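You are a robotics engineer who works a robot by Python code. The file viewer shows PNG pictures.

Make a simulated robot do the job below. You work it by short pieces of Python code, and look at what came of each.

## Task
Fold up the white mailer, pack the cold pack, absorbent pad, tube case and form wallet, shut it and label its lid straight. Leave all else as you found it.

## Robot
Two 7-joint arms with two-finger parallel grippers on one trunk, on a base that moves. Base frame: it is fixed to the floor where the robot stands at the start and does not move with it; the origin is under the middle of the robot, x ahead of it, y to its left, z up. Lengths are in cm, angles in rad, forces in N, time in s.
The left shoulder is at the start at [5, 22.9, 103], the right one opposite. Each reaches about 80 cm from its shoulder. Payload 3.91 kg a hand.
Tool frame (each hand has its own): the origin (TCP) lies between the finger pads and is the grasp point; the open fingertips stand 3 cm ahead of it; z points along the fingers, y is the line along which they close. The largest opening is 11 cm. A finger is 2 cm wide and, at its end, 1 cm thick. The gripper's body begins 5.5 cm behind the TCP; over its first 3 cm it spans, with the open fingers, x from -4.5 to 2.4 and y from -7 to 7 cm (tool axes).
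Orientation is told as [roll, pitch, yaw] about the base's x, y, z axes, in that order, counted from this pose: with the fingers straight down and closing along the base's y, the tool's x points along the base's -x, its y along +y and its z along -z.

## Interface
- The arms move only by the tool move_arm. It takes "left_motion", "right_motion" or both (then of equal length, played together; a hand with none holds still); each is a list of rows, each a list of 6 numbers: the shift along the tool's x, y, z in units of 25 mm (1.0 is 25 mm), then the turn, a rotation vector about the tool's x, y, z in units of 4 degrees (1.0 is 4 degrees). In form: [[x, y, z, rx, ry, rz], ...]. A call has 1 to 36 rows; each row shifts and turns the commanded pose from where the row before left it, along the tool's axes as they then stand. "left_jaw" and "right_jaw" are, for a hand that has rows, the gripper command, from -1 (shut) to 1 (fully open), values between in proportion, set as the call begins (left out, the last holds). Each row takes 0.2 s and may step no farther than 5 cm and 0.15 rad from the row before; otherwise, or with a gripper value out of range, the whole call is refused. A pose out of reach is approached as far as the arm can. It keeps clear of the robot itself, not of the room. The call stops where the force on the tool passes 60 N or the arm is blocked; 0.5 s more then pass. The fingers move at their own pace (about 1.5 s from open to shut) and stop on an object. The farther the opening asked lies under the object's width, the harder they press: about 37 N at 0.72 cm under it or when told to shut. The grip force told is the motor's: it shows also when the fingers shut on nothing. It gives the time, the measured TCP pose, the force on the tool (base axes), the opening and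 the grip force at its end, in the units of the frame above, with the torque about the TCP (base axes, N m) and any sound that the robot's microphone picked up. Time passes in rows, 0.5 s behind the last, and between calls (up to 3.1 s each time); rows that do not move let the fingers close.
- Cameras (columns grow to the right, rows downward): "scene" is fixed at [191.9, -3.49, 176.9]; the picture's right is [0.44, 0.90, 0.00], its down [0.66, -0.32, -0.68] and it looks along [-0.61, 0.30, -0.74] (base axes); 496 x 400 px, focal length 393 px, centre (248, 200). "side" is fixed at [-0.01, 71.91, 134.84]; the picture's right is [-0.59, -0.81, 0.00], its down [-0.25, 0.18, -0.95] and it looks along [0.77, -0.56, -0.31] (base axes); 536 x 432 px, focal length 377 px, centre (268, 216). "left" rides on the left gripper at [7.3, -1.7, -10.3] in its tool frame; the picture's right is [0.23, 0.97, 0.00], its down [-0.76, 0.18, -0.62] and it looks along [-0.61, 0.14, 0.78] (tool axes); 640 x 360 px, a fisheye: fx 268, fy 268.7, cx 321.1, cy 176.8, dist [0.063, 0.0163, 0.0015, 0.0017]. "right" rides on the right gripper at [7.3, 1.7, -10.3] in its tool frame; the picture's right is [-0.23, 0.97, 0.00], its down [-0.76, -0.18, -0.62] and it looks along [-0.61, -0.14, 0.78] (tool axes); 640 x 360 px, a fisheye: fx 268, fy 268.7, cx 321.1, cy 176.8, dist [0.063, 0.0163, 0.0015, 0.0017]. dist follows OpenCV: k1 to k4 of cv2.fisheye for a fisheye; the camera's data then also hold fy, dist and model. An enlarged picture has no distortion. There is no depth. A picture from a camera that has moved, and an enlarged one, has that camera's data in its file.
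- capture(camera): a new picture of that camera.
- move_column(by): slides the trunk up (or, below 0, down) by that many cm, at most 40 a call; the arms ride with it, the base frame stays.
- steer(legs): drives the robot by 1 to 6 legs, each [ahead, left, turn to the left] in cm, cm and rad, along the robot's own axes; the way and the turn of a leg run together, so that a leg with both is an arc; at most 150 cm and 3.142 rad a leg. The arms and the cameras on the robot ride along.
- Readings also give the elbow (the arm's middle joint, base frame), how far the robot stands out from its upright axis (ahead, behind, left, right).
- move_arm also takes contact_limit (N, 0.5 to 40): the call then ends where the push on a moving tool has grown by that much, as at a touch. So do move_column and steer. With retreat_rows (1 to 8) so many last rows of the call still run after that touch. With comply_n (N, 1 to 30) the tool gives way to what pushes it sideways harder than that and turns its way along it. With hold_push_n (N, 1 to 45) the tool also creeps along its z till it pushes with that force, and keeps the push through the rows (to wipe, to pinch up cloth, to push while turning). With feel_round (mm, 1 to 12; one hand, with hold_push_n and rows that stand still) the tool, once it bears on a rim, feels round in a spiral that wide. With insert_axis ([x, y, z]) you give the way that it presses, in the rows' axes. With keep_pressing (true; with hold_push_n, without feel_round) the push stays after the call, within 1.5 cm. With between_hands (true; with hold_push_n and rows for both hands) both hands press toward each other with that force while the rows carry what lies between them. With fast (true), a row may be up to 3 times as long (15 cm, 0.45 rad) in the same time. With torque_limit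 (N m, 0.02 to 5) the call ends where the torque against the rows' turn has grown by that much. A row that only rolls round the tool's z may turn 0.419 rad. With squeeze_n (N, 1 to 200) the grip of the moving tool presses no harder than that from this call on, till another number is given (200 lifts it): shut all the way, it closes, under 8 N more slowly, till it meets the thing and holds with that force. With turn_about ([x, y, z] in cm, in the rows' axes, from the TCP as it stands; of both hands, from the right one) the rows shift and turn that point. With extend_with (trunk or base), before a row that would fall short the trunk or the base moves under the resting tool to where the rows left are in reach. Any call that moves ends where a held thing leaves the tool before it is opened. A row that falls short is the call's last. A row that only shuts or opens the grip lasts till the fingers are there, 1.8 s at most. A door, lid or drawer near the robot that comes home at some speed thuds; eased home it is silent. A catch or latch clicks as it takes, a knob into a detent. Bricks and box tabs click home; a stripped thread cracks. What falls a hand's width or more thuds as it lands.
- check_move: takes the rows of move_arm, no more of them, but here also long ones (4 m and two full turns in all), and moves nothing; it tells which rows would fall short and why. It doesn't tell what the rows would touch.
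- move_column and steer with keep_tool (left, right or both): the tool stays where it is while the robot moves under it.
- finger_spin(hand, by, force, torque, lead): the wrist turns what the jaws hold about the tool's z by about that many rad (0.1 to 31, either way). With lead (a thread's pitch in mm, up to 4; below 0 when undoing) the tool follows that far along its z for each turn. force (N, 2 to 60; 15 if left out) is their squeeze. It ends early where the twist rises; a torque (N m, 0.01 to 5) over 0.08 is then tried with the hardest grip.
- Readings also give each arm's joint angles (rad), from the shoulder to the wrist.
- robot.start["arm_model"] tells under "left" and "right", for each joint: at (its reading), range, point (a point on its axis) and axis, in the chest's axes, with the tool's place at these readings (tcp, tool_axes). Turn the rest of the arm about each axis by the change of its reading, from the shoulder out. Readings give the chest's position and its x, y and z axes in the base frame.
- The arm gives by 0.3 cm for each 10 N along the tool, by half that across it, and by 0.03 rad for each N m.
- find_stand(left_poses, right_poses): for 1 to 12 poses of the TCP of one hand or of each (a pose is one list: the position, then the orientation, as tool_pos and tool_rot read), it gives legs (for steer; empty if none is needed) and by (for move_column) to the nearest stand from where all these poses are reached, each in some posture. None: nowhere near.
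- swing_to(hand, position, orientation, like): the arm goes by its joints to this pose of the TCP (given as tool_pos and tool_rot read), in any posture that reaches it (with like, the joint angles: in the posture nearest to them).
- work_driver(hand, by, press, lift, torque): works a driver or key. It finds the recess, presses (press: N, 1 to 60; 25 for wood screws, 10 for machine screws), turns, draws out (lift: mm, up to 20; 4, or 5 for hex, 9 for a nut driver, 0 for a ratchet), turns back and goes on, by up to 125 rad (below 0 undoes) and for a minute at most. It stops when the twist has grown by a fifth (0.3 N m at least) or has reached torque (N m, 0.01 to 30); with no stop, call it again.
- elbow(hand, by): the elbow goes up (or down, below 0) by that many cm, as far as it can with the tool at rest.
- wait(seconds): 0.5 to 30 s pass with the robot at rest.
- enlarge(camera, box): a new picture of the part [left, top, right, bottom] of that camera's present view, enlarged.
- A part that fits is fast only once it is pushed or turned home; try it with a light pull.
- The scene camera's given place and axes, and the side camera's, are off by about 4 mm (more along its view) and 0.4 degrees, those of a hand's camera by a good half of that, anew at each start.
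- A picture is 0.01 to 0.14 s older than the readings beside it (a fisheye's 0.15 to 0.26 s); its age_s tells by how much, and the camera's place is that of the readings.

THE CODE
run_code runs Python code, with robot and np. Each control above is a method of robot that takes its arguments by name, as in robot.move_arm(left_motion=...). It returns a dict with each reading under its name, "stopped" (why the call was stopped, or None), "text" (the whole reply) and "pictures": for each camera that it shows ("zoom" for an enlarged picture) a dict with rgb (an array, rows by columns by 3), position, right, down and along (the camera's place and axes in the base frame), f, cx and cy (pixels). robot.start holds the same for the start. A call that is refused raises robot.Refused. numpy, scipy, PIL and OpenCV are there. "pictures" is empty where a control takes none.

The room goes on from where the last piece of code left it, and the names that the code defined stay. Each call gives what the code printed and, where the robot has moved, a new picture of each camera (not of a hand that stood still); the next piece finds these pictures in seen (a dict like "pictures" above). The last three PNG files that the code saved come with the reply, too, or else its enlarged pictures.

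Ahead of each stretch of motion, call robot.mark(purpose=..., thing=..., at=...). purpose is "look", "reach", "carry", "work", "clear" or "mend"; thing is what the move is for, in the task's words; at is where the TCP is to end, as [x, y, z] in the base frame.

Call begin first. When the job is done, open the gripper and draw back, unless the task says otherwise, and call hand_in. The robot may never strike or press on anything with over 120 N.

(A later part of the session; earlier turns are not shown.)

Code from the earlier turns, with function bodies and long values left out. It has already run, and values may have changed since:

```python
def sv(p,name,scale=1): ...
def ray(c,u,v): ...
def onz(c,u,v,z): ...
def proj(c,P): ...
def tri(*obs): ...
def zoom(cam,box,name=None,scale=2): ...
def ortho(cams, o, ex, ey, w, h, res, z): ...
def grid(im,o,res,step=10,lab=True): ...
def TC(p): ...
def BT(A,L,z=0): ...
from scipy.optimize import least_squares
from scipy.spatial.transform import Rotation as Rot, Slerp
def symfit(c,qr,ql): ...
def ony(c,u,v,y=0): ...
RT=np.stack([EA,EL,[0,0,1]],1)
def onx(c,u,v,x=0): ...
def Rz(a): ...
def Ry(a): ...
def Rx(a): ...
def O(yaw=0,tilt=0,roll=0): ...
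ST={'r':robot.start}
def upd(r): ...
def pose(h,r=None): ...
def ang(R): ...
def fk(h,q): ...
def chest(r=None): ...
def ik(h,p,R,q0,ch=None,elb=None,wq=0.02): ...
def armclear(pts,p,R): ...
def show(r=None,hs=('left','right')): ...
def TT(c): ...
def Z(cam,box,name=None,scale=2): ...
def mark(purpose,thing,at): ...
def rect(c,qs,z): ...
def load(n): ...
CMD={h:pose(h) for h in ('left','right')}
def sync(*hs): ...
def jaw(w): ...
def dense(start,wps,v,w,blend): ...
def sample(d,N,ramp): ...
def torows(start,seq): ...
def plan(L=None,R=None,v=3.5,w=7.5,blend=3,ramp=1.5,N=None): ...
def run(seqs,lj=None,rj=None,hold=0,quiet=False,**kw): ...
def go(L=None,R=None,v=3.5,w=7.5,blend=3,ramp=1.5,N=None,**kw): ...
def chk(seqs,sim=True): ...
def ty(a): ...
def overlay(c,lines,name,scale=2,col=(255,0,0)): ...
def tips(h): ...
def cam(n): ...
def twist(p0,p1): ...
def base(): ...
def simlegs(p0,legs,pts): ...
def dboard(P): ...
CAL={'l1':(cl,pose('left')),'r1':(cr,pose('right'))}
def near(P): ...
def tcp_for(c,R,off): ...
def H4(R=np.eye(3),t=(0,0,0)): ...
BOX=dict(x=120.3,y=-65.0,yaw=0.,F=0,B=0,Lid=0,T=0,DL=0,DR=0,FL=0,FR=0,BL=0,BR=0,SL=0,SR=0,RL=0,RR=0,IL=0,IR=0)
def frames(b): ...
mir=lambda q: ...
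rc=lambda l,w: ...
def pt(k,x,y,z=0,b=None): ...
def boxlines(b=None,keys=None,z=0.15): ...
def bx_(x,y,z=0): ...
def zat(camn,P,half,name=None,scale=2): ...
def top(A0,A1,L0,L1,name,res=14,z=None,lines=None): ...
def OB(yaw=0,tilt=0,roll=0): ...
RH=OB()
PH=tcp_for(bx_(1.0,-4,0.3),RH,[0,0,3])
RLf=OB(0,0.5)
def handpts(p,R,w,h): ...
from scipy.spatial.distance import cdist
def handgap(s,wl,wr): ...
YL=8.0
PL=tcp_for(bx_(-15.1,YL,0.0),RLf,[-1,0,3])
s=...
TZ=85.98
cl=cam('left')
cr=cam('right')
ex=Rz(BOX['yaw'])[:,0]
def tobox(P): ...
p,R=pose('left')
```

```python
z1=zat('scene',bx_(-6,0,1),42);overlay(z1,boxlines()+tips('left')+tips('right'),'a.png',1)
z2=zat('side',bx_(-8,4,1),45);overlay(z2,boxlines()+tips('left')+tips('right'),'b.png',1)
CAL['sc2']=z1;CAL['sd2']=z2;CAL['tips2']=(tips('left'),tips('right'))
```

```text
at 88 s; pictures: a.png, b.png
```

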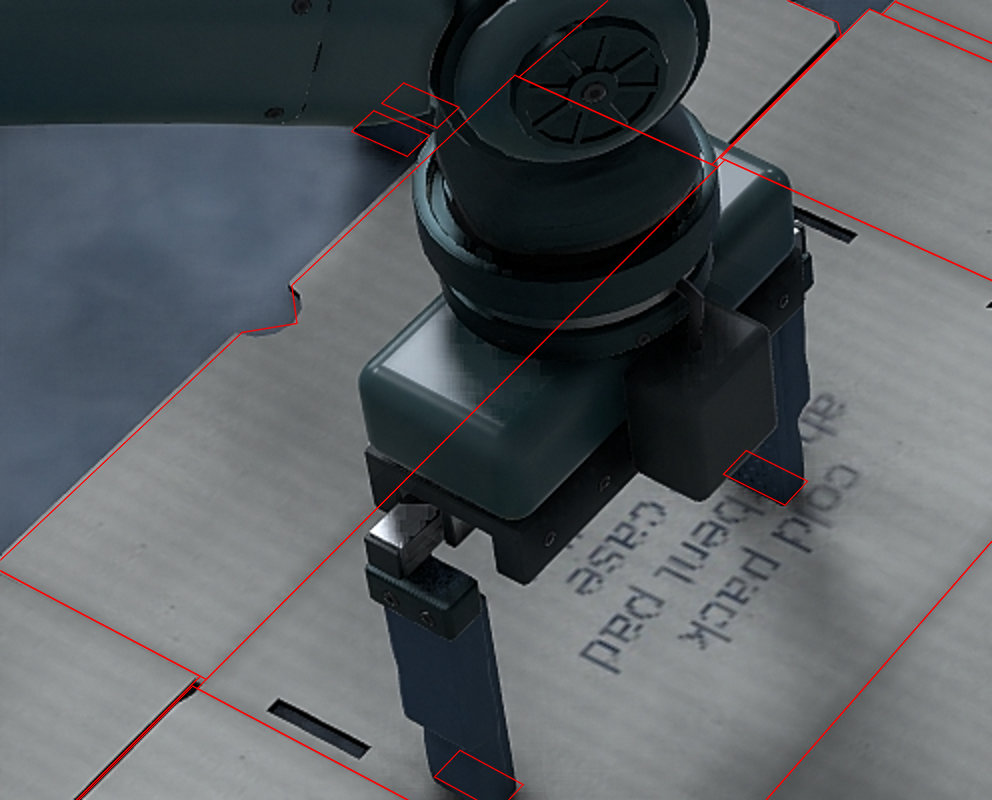

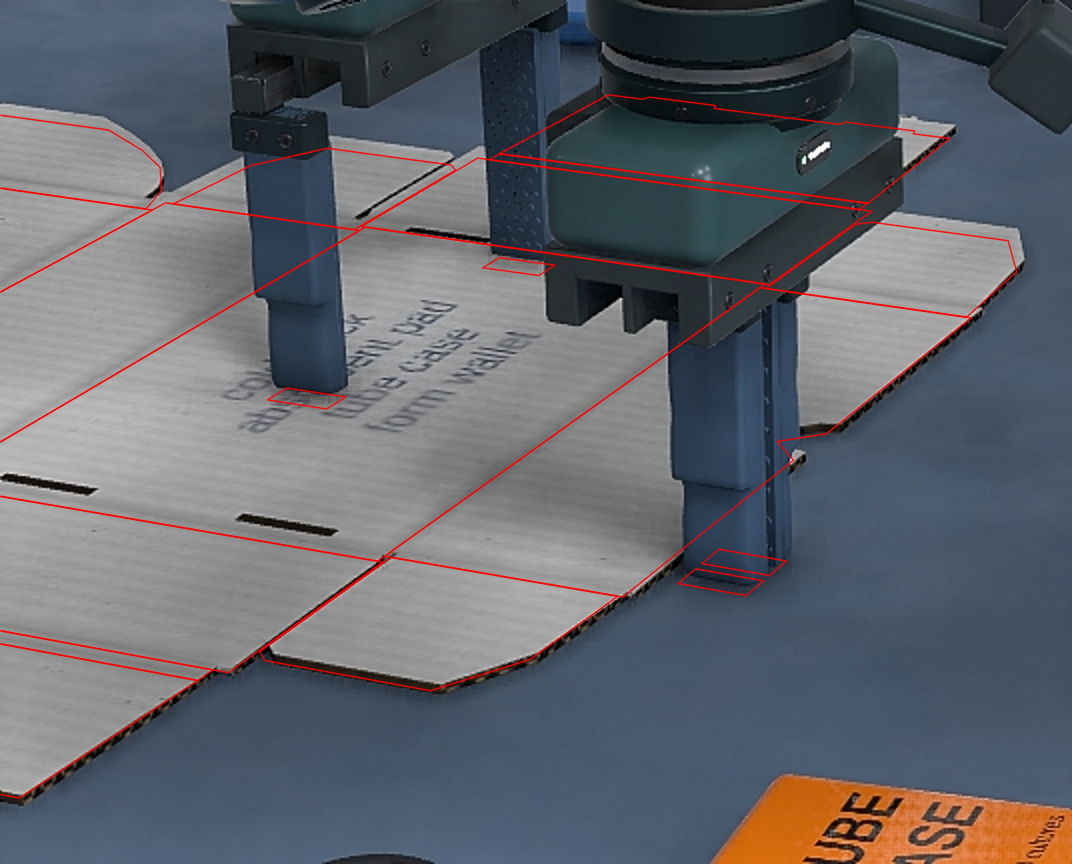

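```python
FIX={'side':Rot.from_rotvec(np.zeros(3))}
def fixc(c,du,dv):
    c=dict(c);rv=np.array(c['right'])*(dv)+np.array(c['down'])*(-du);M=Rot.from_rotvec(rv).as_matrix()
    for k in ('right','down','along'): c[k]=M@c[k]
    return c
P=np.array(tips('left')[0][0]);print(proj(z2,P),proj(fixc(z2,2.5/z2['f'],-11/z2['f']),P))
_Z0=Z
def Z(camn,box,name=None,scale=2):
    c=_Z0(camn,box,name,scale)
    return fixc(c,2.5/2246,-11/2246) if camn=='side' else c
BOX['x']-=0.08
p,R=pose('left');sync('left')
r=go(L=[(p+ex*0.72+[0,0,-0.03],RLf)],v=0.2,ramp=0,hold=2,quiet=True);show()
p,R=pose('left');print(tobox(p+R@[-1,0,3]),tobox(CMD['left'][0]+RLf@[-1,0,3]))
```

```text
[[695.11 568.32]] [[697.78 557.17]]
t 88.8 stopped: None chest [ 47.6  -45.92 126.4 ] hd 1.4
  left tcp [ 85.49 -46.93  89.01] tip [ 85.49 -46.92  86.01] ytr [-7.19 -0.    0.17] F [-3.96  1.15  4.3 ] M [ 0.01  0.16 -0.02] w 0.36 0.0
     q [ 1.22  0.19 -1.76  1.61 -1.94  1.35 -1.8 ] elb [ 80.69 -18.14 115.4 ] clr [93.5 94.2 94.5 95.5]
  right tcp [100.39 -60.57  89.29] tip [100.37 -60.56  86.29] ytr [-7.53 -0.46  0.11] F [-3.   -1.94 17.7 ] M [-0.44  0.04 -0.11] w 10.99 0.2
     q [ 1.3   0.49 -1.74  1.28 -1.71  1.23 -2.15] elb [ 80.73 -80.76 118.7 ] clr [93.5 94.2 94.5 95.5]
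[-14.54   7.87   0.03] [-14.2    8.06   0.05]
at 89 s; pictures: scene, left, side
```

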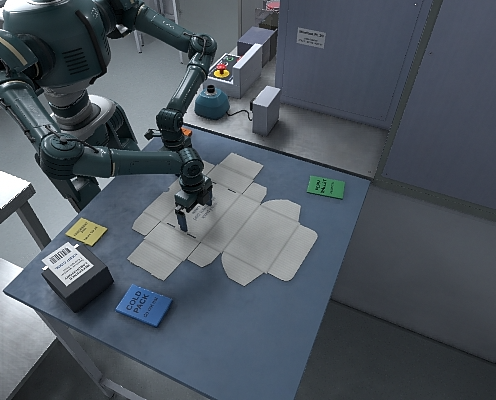

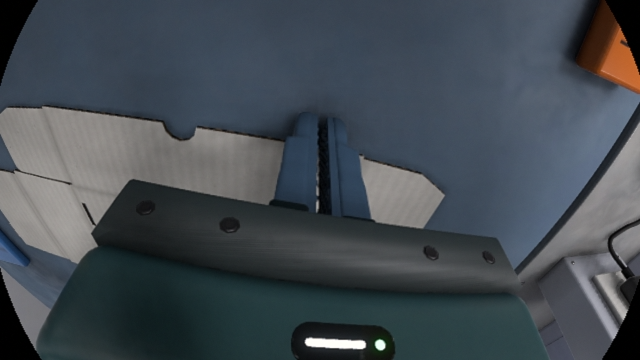

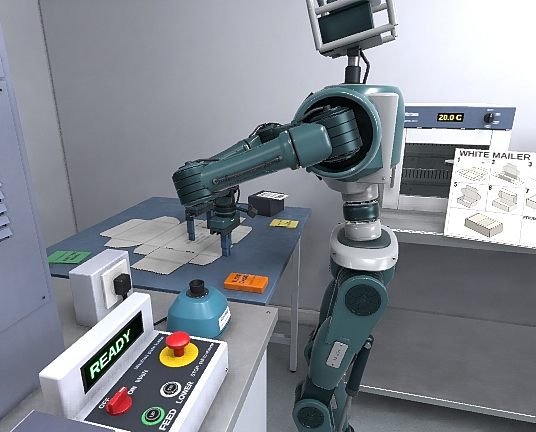

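```python
def arcF(th,rad,y,R,z0=0.06): return (tcp_for(bx_(-7.15-rad*np.cos(np.radians(th)),y,z0+rad*np.sin(np.radians(th))),R,[-1,0,3]),R)
seq=[arcF(0,6.92,YL,RLf),arcF(0,6.8,YL,RLf,0.1)]+[arcF(t,6.8,YL,RLf) for t in (2,5,9,13,17,21,24,25)]
mark('work','white mailer front wall',seq[-1][0])
r=run({'left':seq},hold=2,quiet=True);show()
p,R=pose('left');print(tobox(p+R@[-1,0,3]),tobox(CMD['left'][0]+RLf@[-1,0,3]))
z2=zat('side',bx_(-8,4,1),45,'a.png')
```

```text
t 92.0 stopped: None chest [ 47.68 -45.9  126.4 ] hd 1.4
  left tcp [ 86.8  -47.01  91.68] tip [ 86.82 -47.    88.68] ytr [-6.9   0.4   0.23] F [0.67 0.35 0.6 ] M [ 0.02 -0.01  0.  ] w 0.36 0.0
     q [ 1.26  0.19 -1.72  1.62 -1.89  1.39 -1.81] elb [ 81.28 -18.12 116.86] clr [93.5 94.2 94.5 95.5]
  right tcp [100.51 -60.55  89.32] tip [100.5  -60.55  86.32] ytr [-7.47 -0.29 -0.06] F [-1.09 -1.18 18.2 ] M [-0.41  0.05 -0.24] w 10.98 0.0
     q [ 1.31  0.48 -1.74  1.28 -1.71  1.23 -2.15] elb [ 80.84 -80.69 118.73] clr [93.5 94.2 94.5 95.5]
[-13.21   7.95   2.71] [-13.31   8.     2.93]
at 92 s; pictures: scene, left, side, a.png
```

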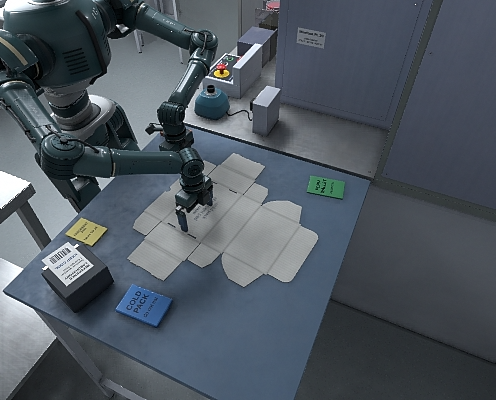

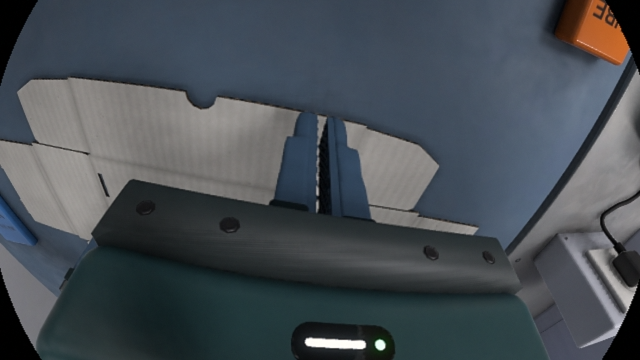

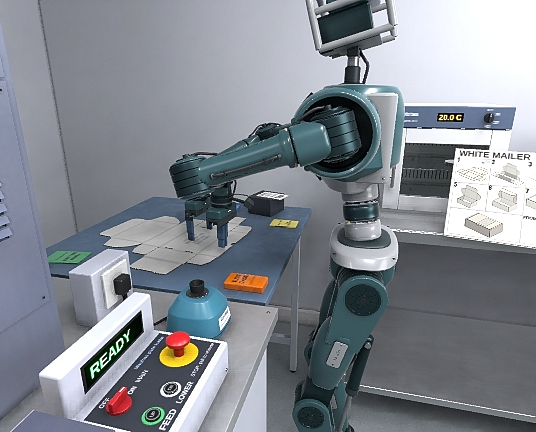

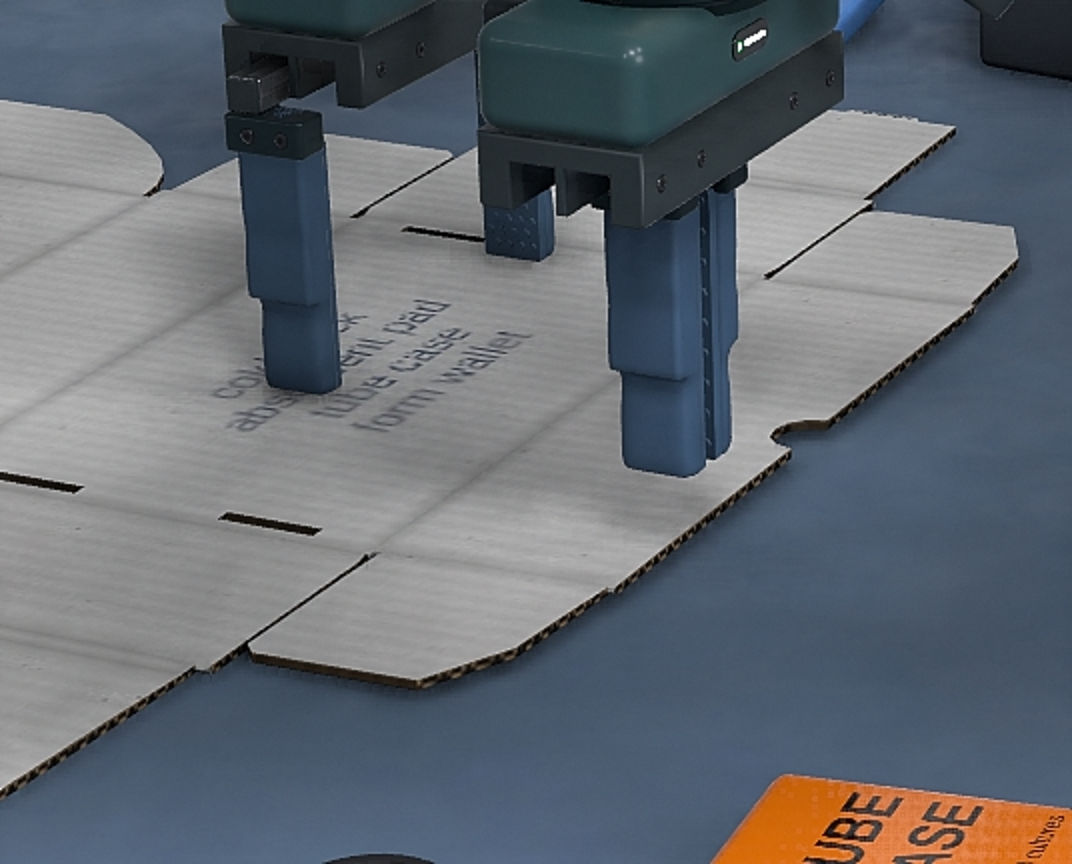

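```python
def fitflat(c,pairs,free=('x','y','yaw')):
    def f(v):
        b=dict(BOX);b.update(zip(free,v));fr=frames(b)
        return np.concatenate([proj(cc,(fr[k]@np.r_[q,1.])[:3])[0]-np.array(uv) for cc,(k,q,uv) in ([(c,p_) for p_ in pairs] if c else pairs)])
    s=least_squares(f,[BOX[k] for k in free]);BOX.update({k:float(x) for k,x in zip(free,s.x)});print({k:round(BOX[k],2) for k in free},'res',s.fun.round(0))
top(78,118,-26,-88,'a.png',res=19)
p,R=pose('right');sync('right')
mark('mend','white mailer floor, held down',p)
r=go(R=[(p+[0,0,-0.1],O(-7.5,0,-1.8))],N=3,ramp=0,hold=3,hold_push_n=36,keep_pressing=True)
```

```text
t 93.4 stopped: None chest [ 47.46 -45.85 126.4 ] hd 1.4
  right tcp [100.5  -60.54  89.3 ] tip [100.5  -60.55  86.3 ] ytr [-7.36 -0.11 -0.06] F [-7.03 -4.85 36.1 ] M [ 0.28  0.16 -0.18] w 10.98 0.1
     q [ 1.3   0.48 -1.74  1.27 -1.72  1.23 -2.15] elb [ 80.68 -80.5  118.72] clr [93.5 94.2 94.5 95.5]
at 93 s; pictures: scene, side, a.png
```

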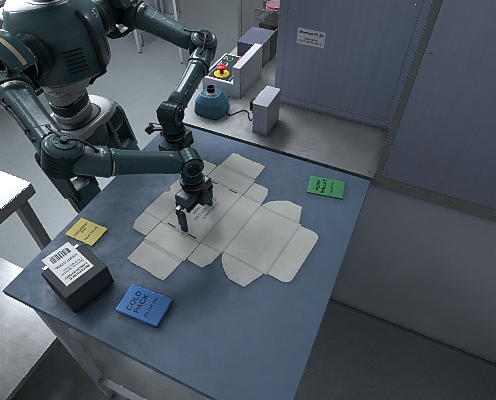

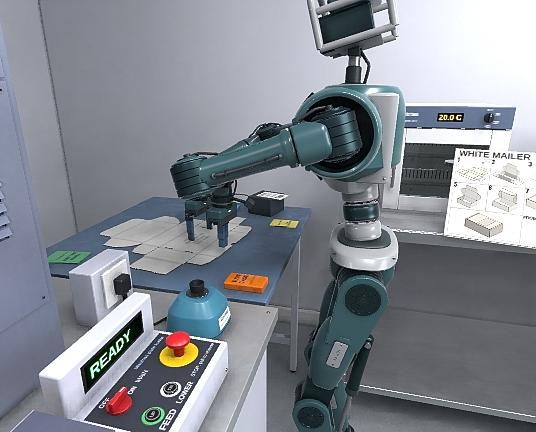

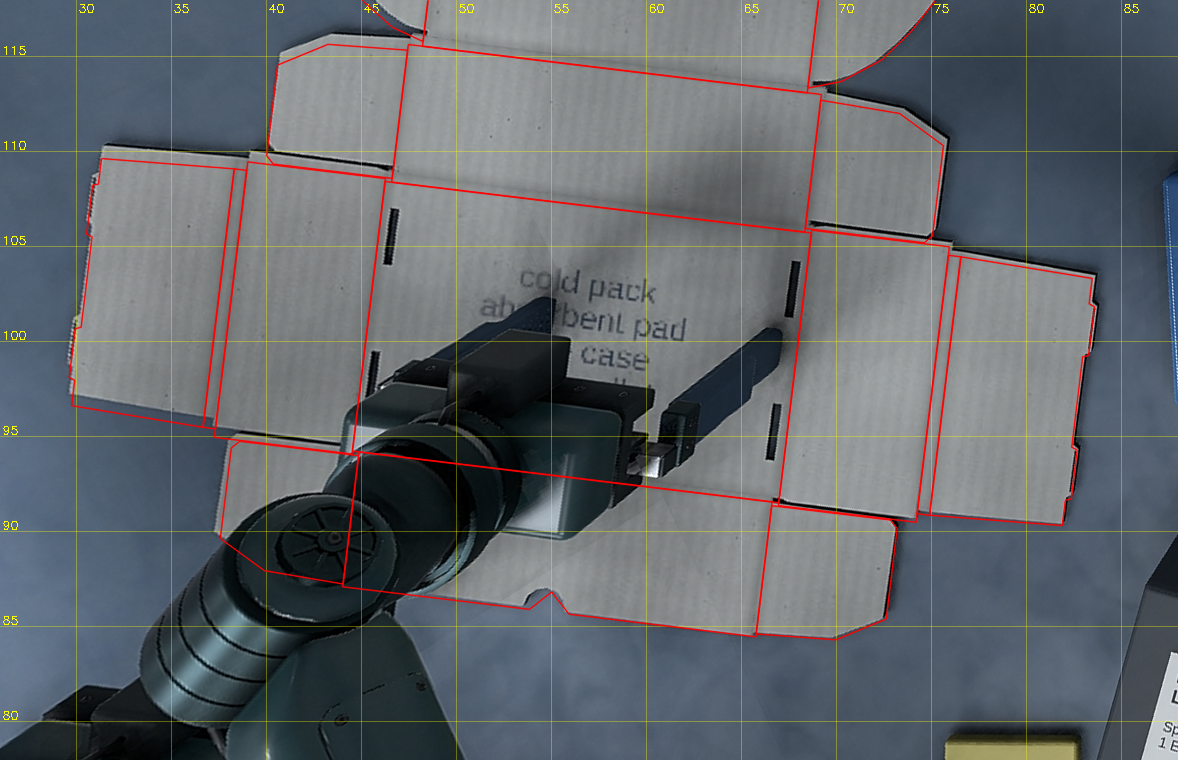

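```python
BOX.update(x=100.33,y=-56.6,yaw=-7.55)
YL=6.8;RLf=OB(0,0.3);ex=Rz(BOX['yaw'])[:,0]
def cF(X,z,y=None,R=None): R=RLf if R is None else R;return (tcp_for(bx_(X,YL if y is None else y,z),R,[-1,0,3]),R)
mark('mend','white mailer front wall',cF(-14.4,0)[0])
r=go(L=[cF(-15.0,1.5),cF(-15.0,0.05),cF(-14.5,0.0)],v=0.8,blend=0.4,quiet=True)
p,R=pose('left');print(tobox(p+R@[-1,0,3]),r['left_ft_force'])
axl=[float(x) for x in RLf.T@ex]
r=run({'left':[cF(-14.2,0.03)]},hold=4,hold_push_n=11,insert_axis=axl,keep_pressing=True,quiet=True);show()
p,R=pose('left');print(tobox(p+R@[-1,0,3]))
```

```text
[-14.88   6.72  -0.04] [-2.1, -0.4, 1.6]
t 96.4 stopped: None chest [ 47.33 -45.87 126.35] hd 1.4
  left tcp [ 85.95 -47.98  89.04] tip [ 85.92 -47.98  86.04] ytr [-7.7  -0.46 -0.  ] F [-10.13   4.5    3.2 ] M [0.09 0.22 0.04] w 0.36 0.5
     q [ 1.22  0.15 -1.75  1.56 -1.92  1.35 -1.82] elb [ 80.6  -19.33 115.37] clr [93.5 94.2 94.5 95.5]
  right tcp [100.5  -60.54  89.3 ] tip [100.51 -60.55  86.3 ] ytr [-7.42  0.06 -0.06] F [-5.73 -4.36 34.6 ] M [ 0.25  0.16 -0.18] w 10.98 0.0
     q [ 1.3   0.48 -1.74  1.27 -1.72  1.22 -2.15] elb [ 80.54 -80.52 118.66] clr [93.5 94.2 94.5 95.5]
[-14.41   6.65   0.05]
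at 96 s; pictures: scene, left, side
```

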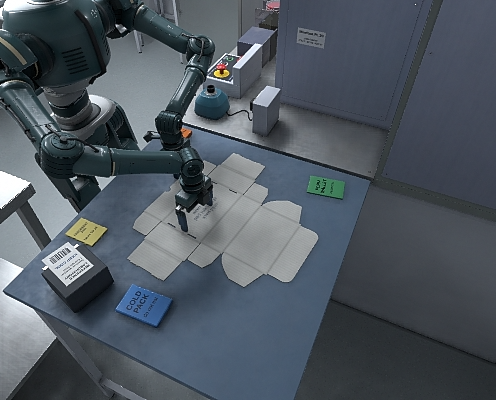

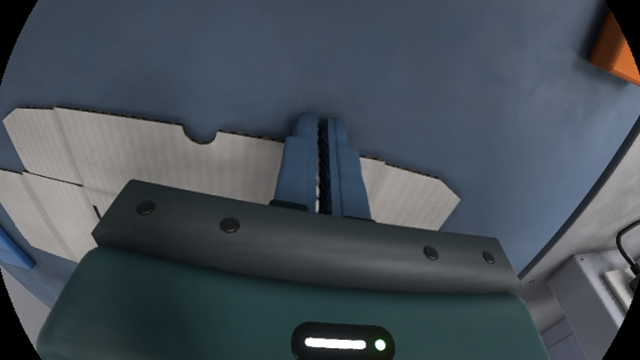

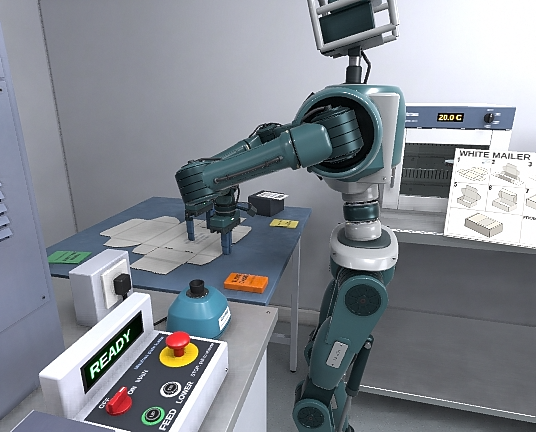

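```python
p0,R=CMD['left']
def arcd(th,rad=7.26): t=np.radians(th);return ex*rad*(1-np.cos(t))+np.array([0,0,rad*np.sin(t)])
seq=[(p0+arcd(t),R) for t in (1,3,5.5,8,10)]
mark('work','white mailer front wall',seq[-1][0])
r=run({'left':seq},hold=2,hold_push_n=11,insert_axis=axl,keep_pressing=True,quiet=True);show()
p,R=pose('left');print(tobox(p+R@[-1,0,3]))
z2=zat('side',bx_(-8,4,1),45,'a.png')
```

```text
t 98.2 stopped: None chest [ 47.62 -45.93 126.43] hd 1.4
  left tcp [ 86.86 -48.17  90.21] tip [ 86.87 -48.17  87.21] ytr [-7.64  0.17 -0.06] F [-0.11 -0.3   0.1 ] M [-0.02  0.01  0.01] w 0.39 0.0
     q [ 1.24  0.15 -1.74  1.55 -1.9   1.36 -1.84] elb [ 81.16 -19.51 116.14] clr [93.5 94.2 94.5 95.5]
  right tcp [100.72 -60.54  89.15] tip [100.73 -60.55  86.15] ytr [-7.53  0.17 -0.06] F [-3.61 -2.86 35.9 ] M [ 0.23  0.1  -0.28] w 10.95 0.0
     q [ 1.3   0.48 -1.74  1.27 -1.72  1.22 -2.15] elb [ 80.84 -80.58 118.75] clr [93.5 94.2 94.5 95.5]
[-13.45   6.58   1.23]
at 98 s; pictures: scene, left, side, a.png
```

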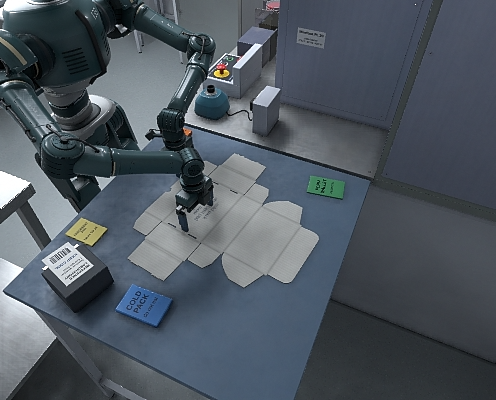

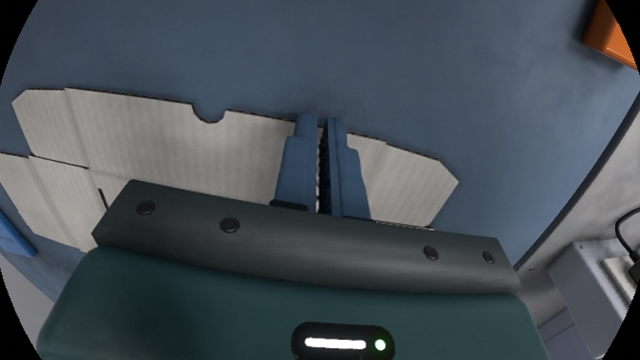

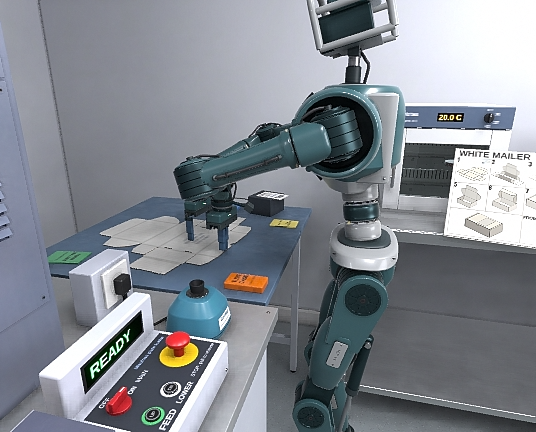

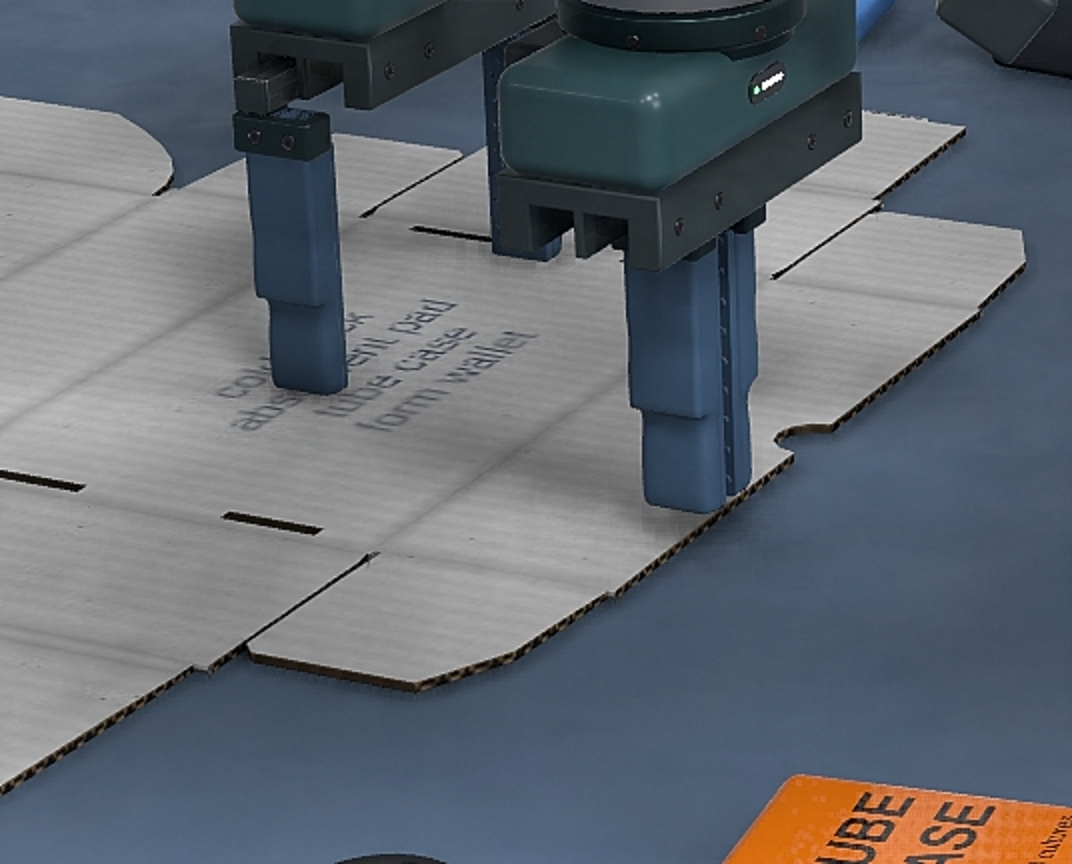

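```python
sync('left')
mark('mend','white mailer front wall',cF(-14.4,0)[0])
r=go(L=[cF(-15.1,1.0),cF(-15.0,0.0),cF(-14.4,-0.03)],v=0.8,blend=0.4,quiet=True)
p,R=pose('left');print(tobox(p+R@[-1,0,3]),RT.T@np.array(r['left_ft_force']))
def brief(h,off,r=None):
    r=r or ST['r'];p,R=pose(h,r);B=Rz(-BOX['yaw'])
    print(h,'at',tobox(p+R@np.array(off,float)),'cmd',tobox(CMD[h][0]+CMD[h][1]@np.array(off,float)),'F',B@RT.T@np.array(r[h+'_ft_force']),'M',B@RT.T@np.array(r[h+'_torque']),'w',r[h+'_grip_width'],r['stopped'] or '',[l for l in r['text'].split('\n') if 'sound' in l or 'heard' in l or 'click' in l])
r=run({'left':[cF(-14.15,0.0),cF(-13.95,0.02)]},hold=3,quiet=True);brief('left',[-1,0,3])
za=zat('side',bx_(-14,8,0.5),22,'a.png')
r=run({'left':[cF(-13.92,0.15),cF(-13.9,0.3),cF(-13.9,0.42)]},hold=3,quiet=True);brief('left',[-1,0,3])
zb=zat('side',bx_(-14,8,0.5),22,'b.png')
```

```text
[-14.37   6.91   0.08] [-0.85  0.69  2.3 ]
left at [-14.24   6.9    0.1 ] cmd [-13.95   6.8    0.02] F [-8.89  1.    1.9 ] M [0.02 0.21 0.03] w 0.39  []
left at [-14.29   6.93   0.27] cmd [-13.9    6.8    0.42] F [-9.23  3.32 -0.4 ] M [0.06 0.28 0.01] w 0.39  []
at 102 s; pictures: scene, left, side, a.png, b.png
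```

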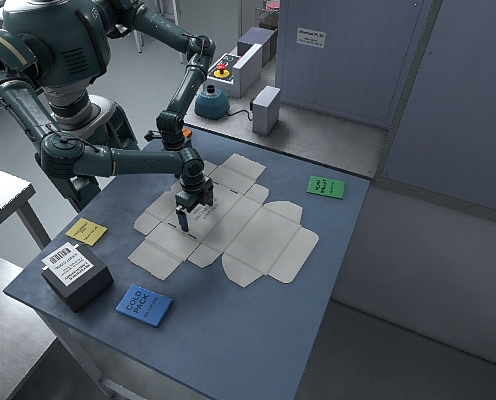

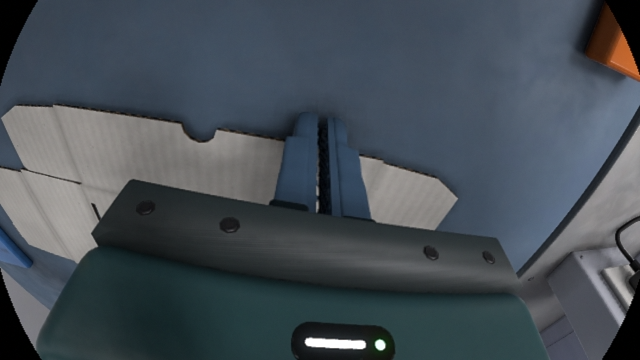

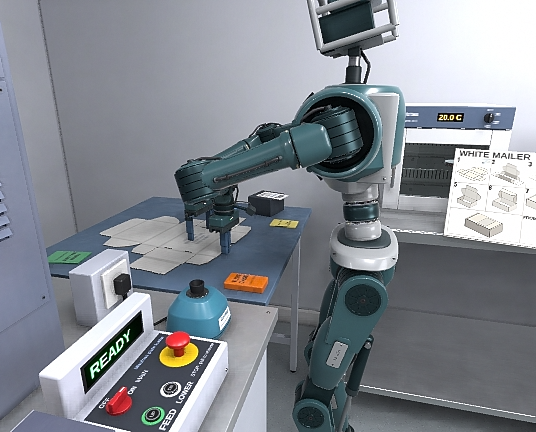

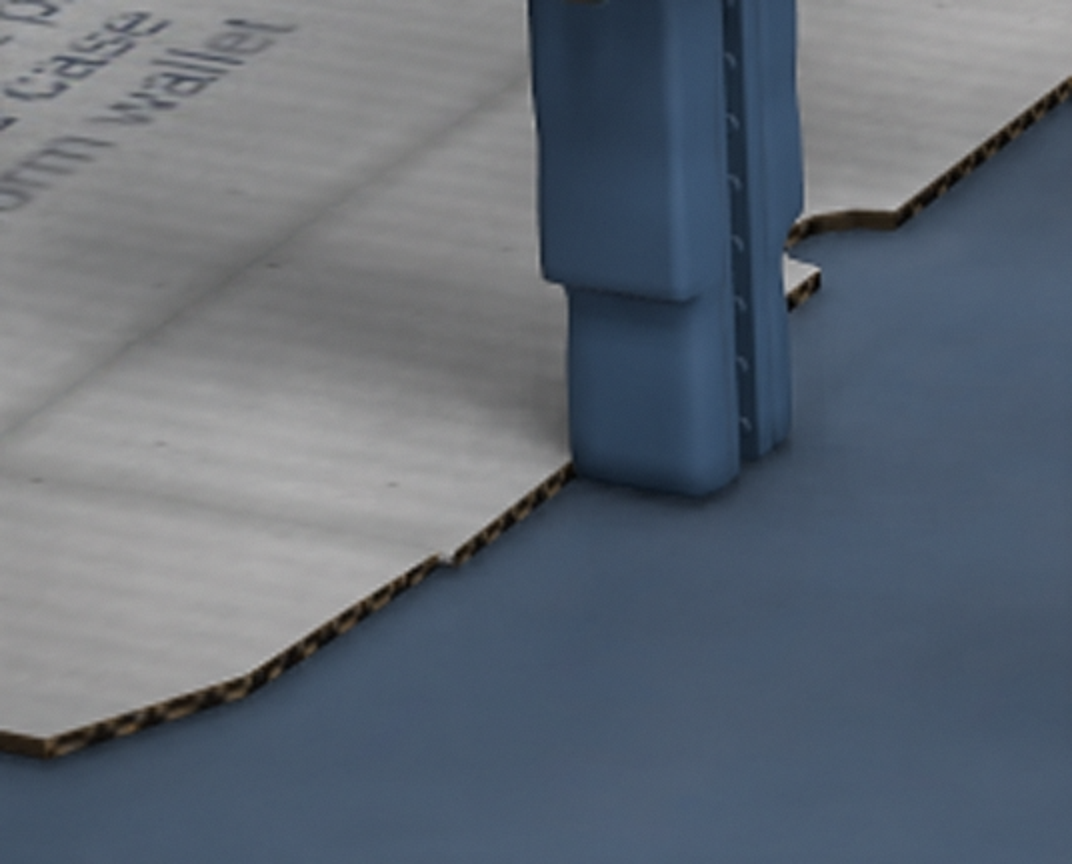

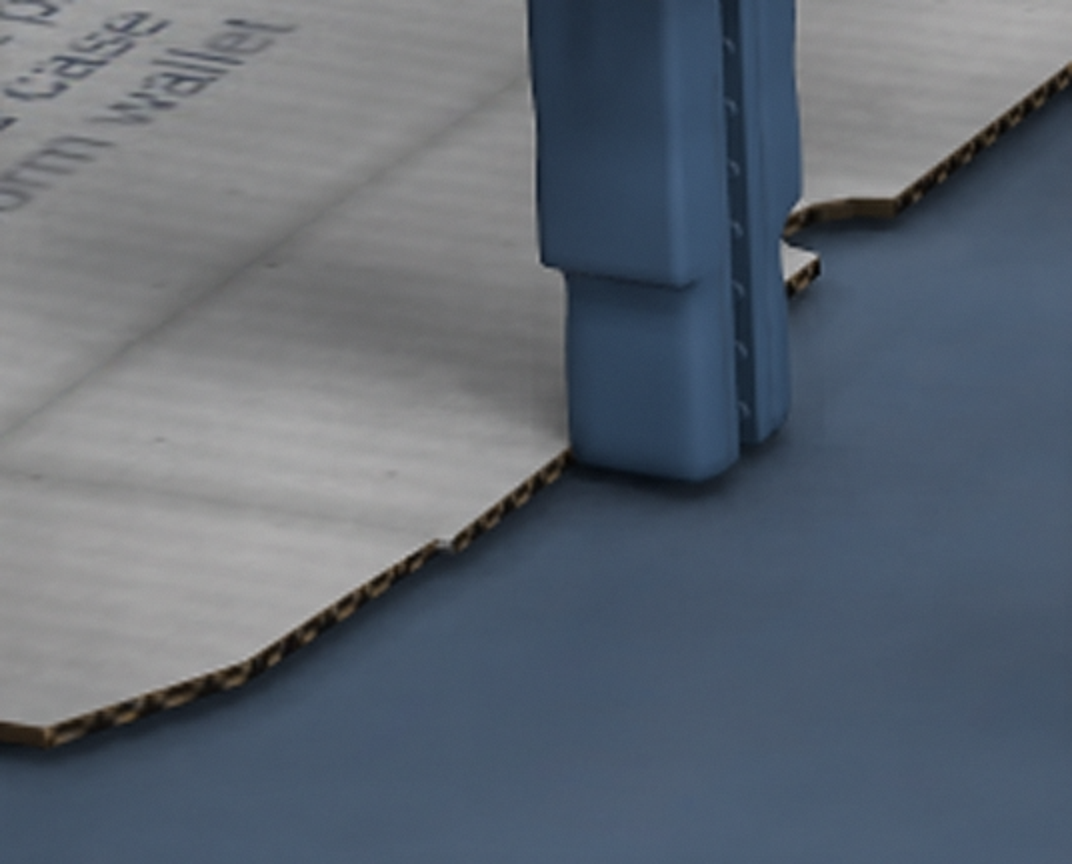

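```python
def aF(th,rad=6.78,z0=0.1): t=np.radians(th);return cF(-7.15-rad*np.cos(t),z0+rad*np.sin(t))
mark('work','white mailer front wall',aF(10)[0])
r=run({'left':[aF(t) for t in (4.5,6.5,8.5,10)]},hold=2,quiet=True);brief('left',[-1,0,3])
zb=zat('side',bx_(-14,8,0.5),22,'b.png')
```

```text
left at [-13.44   6.87   1.15] cmd [-13.83   6.8    1.28] F [-0.14 -0.03 -0.5 ] M [-0.03 -0.04 -0.01] w 0.39  []
at 104 s; pictures: scene, left, side, b.png
```

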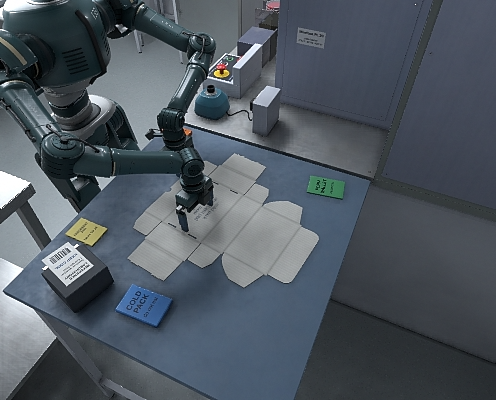

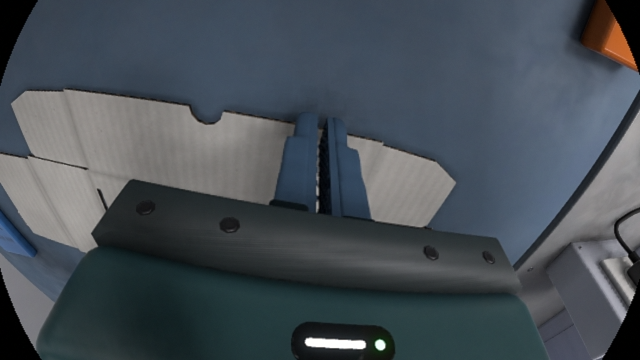

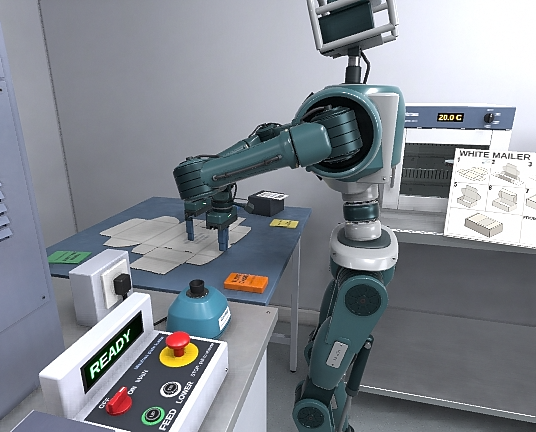

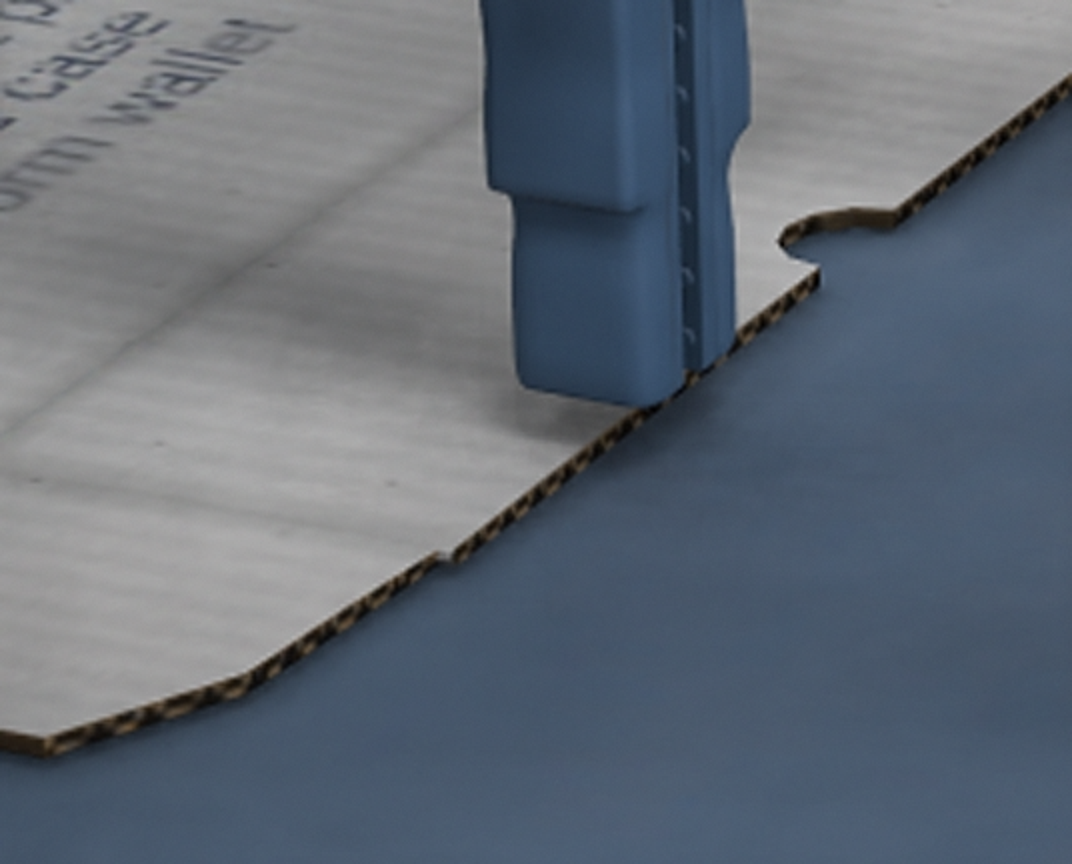

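```python
def dhand(p,R,w,h):
    "denser surface points of a hand"
    sg=1 if h=='right' else -1;w=w/2;P=[]
    def bxp(lo,hi,st=1.0):
        g=[np.linspace(a,b,max(2,int(np.ceil((b-a)/st))+1)) for a,b in zip(lo,hi)];G=np.stack(np.meshgrid(*g,indexing='ij'),-1).reshape(-1,3)
        m=np.zeros(len(G),bool)
        for j in range(3): m|=np.isclose(G[:,j],lo[j])|np.isclose(G[:,j],hi[j])
        return G[m]
    for s_ in (1,-1):
        P.append(bxp((-1,w,0.2),(1,w+1,3),.7)*[1,s_,1]);P.append(bxp((-1.1,w,-5.5),(1.1,w+1.45,0.2),.8)*[1,s_,1]);P.append(bxp((-1.3,w,-7.3),(1.3,w+1.5,-4.6))*[1,s_,1])
    P.append(bxp((-2.4,-5.7,-10.8),(2.4,5.7,-5.5)));P.append(bxp((-4.5,-1.7,-10.2),(-2.4,1.7,-5.8)))
    P.append(np.array([(3.4*np.cos(a),3.4*np.sin(a),z) for a in np.arange(20)*np.pi/10 for z in np.arange(-11,-16,-1.)]))
    P.append(np.array([(4.6*np.cos(a),4.6*np.sin(a),z) for a in np.arange(24)*np.pi/12 for z in np.arange(-16,-23.1,-1.)]))
    M=np.array([[-0.23*sg,0.97,0],[-0.76,-0.18*sg,-0.62],[-0.61,-0.14*sg,0.78]])
    P.append(bxp((-1.7,-1.7,-3.2),(1.7,1.7,0.2))@M+[7.3,1.7*sg,-10.3])
    return np.concatenate(P)@R.T+p
from scipy.spatial import cKDTree
def handgap(s,wl,wr):
    n=len(next(iter(s.values())))
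    return np.array([cKDTree(dhand(*(s['left'][i] if 'left' in s else CMD['left']),wl,'left')).query(dhand(*(s['right'][i] if 'right' in s else CMD['right']),wr,'right'))[0].min() for i in range(n)])
def padF(X,z,y,w,lean=0,roll=4):
    R=OB(90,-lean,-roll);return (tcp_for(bx_(X,y,z),R,[0,w/2,3]),R)
print(padF(-14.4,0,9.5,5)[1])
for y,w,roll in [(9.6,5.5,4),(9.6,4.5,5),(10,5.5,4),(9,4.5,5)]:
    sq=[padF(-7.15-7.2*np.cos(np.radians(t)),0.07+7.2*np.sin(np.radians(t)),y,w,0,roll) for t in (0,10,20,30,40,50,60)]+[padF(-7.3,4.8,y,w,12,roll),padF(-4.3,4.3,y,w,20,roll)]
    print(y,w,handgap({'left':sq},w,11))
z2=zat('side',bx_(-12,0,12),60);overlay(z2,[[q] for h in ('left','right') for q in dhand(*pose(h),ST['r'][h+'_grip_width'],h)[-110:]],'a.png',1)
```

```text
[[-0.13 -0.99  0.07]
 [-0.99  0.13 -0.01]
 [ 0.   -0.07 -1.  ]]
9.6 5.5 [0.19 0.11 0.65 1.15 1.59 1.94 1.98 2.51 4.09]
9.6 4.5 [0.42 0.35 0.96 1.4  1.81 2.14 2.29 2.86 4.27]
10 5.5 [0.41 0.47 1.   1.44 1.88 2.22 2.21 2.88 4.47]
9 4.5 [0.23 0.36 0.46 0.99 1.37 1.64 1.94 2.29 3.7 ]
at 104 s; pictures: a.png
```

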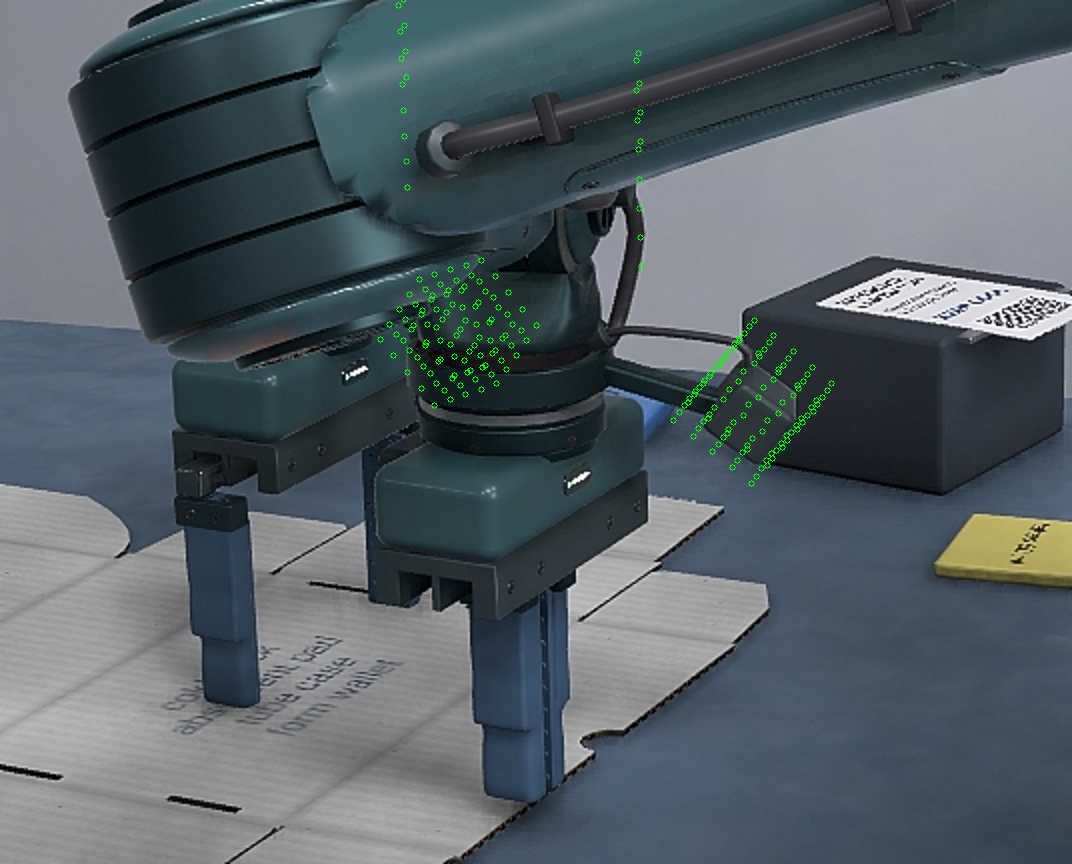

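```python
W=4.5;YP=9.9
pF=lambda X,z,lean=0: padF(X,z,YP,W,lean,5)
s=plan(L=[(pF(-15.3,2.2)[0]+[0,0.5,0],OB(75,0,-4)),pF(-15.1,0.5),pF(-14.9,0.08)],v=1.2,w=8,blend=0.5);chk(s,False);print(handgap(s,W,11))
mark('mend','white mailer front wall',pF(-14.3,0)[0])
r=run(s,lj=W,quiet=True);brief('left',[0,W/2,3])
r=run({'left':[pF(-14.6,0.06),pF(-14.3,0.06),pF(-14.05,0.06)]},hold=2,quiet=True);brief('left',[0,W/2,3])
zb=zat('side',bx_(-13,8,1.5),28,'b.png')
```

```text
14 rows: every row is in reach
[3.   2.79 3.11 3.67 4.06 4.19 4.16 4.44 5.03 4.33 3.17 1.86 0.63 0.5 ]
left at [-14.7   10.17   0.09] cmd [-14.9    9.9    0.08] F [-1.13  0.46  4.  ] M [-0.03  0.11  0.01] w 4.53  []
left at [-14.12  10.03   0.16] cmd [-14.05   9.9    0.06] F [-6.3   2.35  2.1 ] M [ 0.02  0.3  -0.06] w 4.61  []
at 108 s; pictures: scene, left, side, b.png
```

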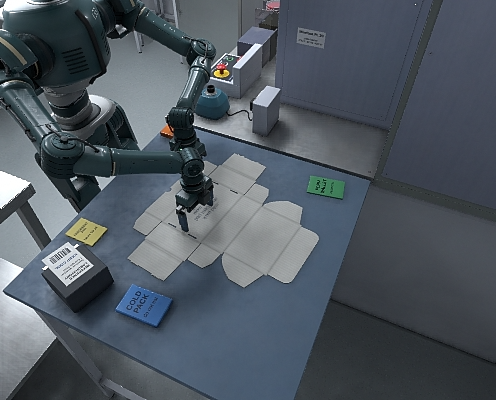

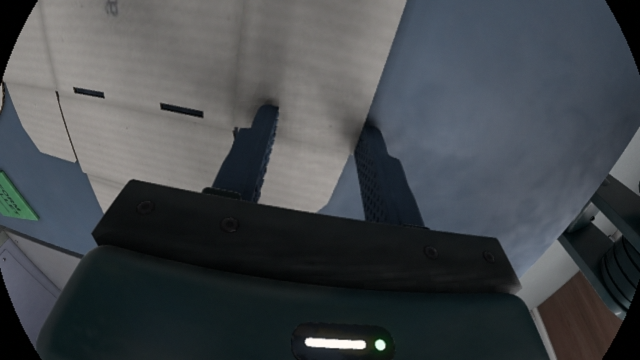

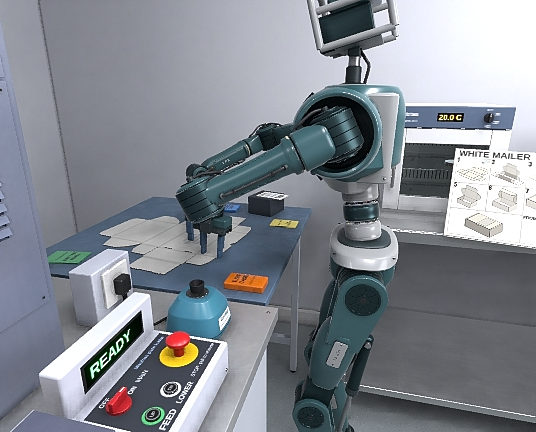

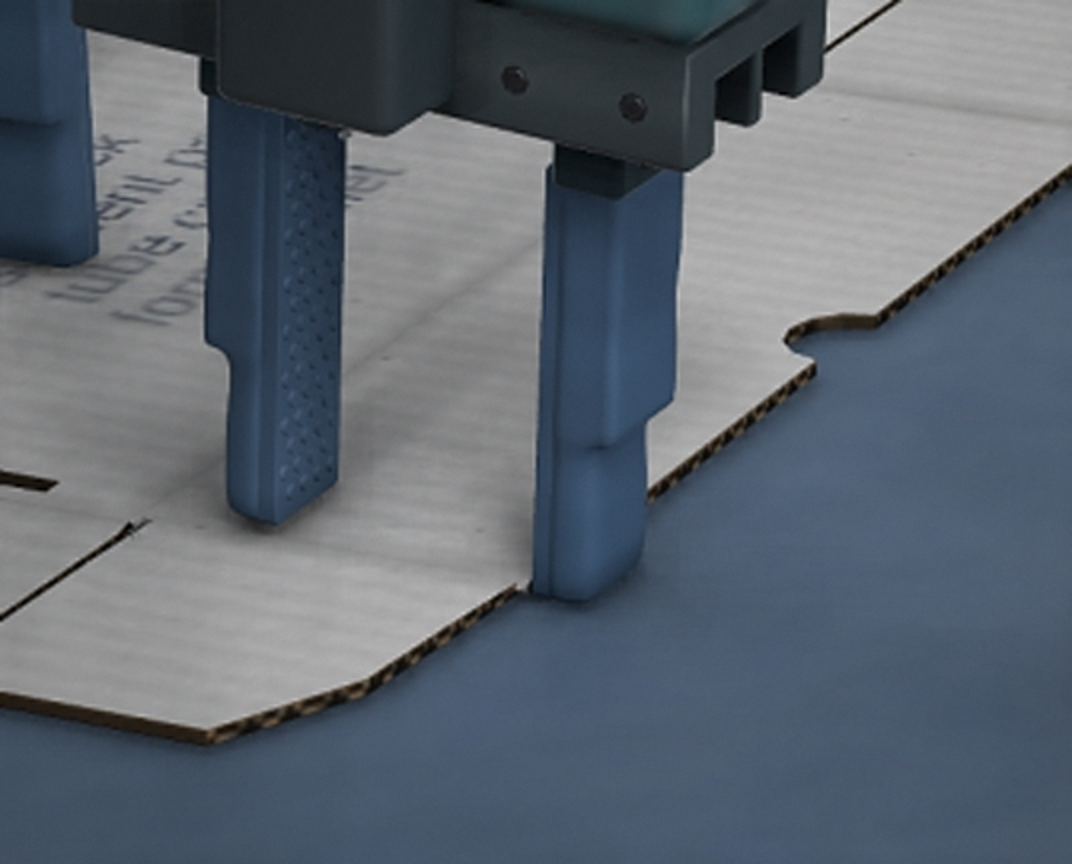

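```python
YP=10.0
def aP(th,rad=6.78,z0=0.1): t=np.radians(th);return pF(-7.15-rad*np.cos(t),z0+rad*np.sin(t))
mark('work','white mailer front wall',aP(35)[0])
for ths in [(1,3,5),(7.5,10),(14,18),(24,30)]:
    r=run({'left':[aP(t) for t in ths]},hold=1,quiet=True);brief('left',[0,W/2,3])
    if np.linalg.norm(r['left_ft_force'])<1.5: break
zb=zat('side',bx_(-13,8,1.5),28,'b.png')
```

```text
left at [-14.15   9.95   0.45] cmd [-13.9   10.     0.69] F [-7.   -0.51 -0.2 ] M [ 0.05  0.17 -0.01] w 4.61  []
left at [-14.02  10.25   1.07] cmd [-13.83  10.     1.28] F [-8.89  2.53 -1.3 ] M [ 0.03  0.25 -0.05] w 4.64  []
left at [-13.89  10.12   1.74] cmd [-13.6  10.    2.2] F [-9.38  1.54 -1.9 ] M [ 0.07  0.25 -0.07] w 4.64  []
left at [-12.7   10.14   3.42] cmd [-13.02  10.     3.49] F [0.24 0.2  0.9 ] M [-0.01  0.04  0.01] w 4.53  []
at 111 s; pictures: scene, left, side, b.png
```

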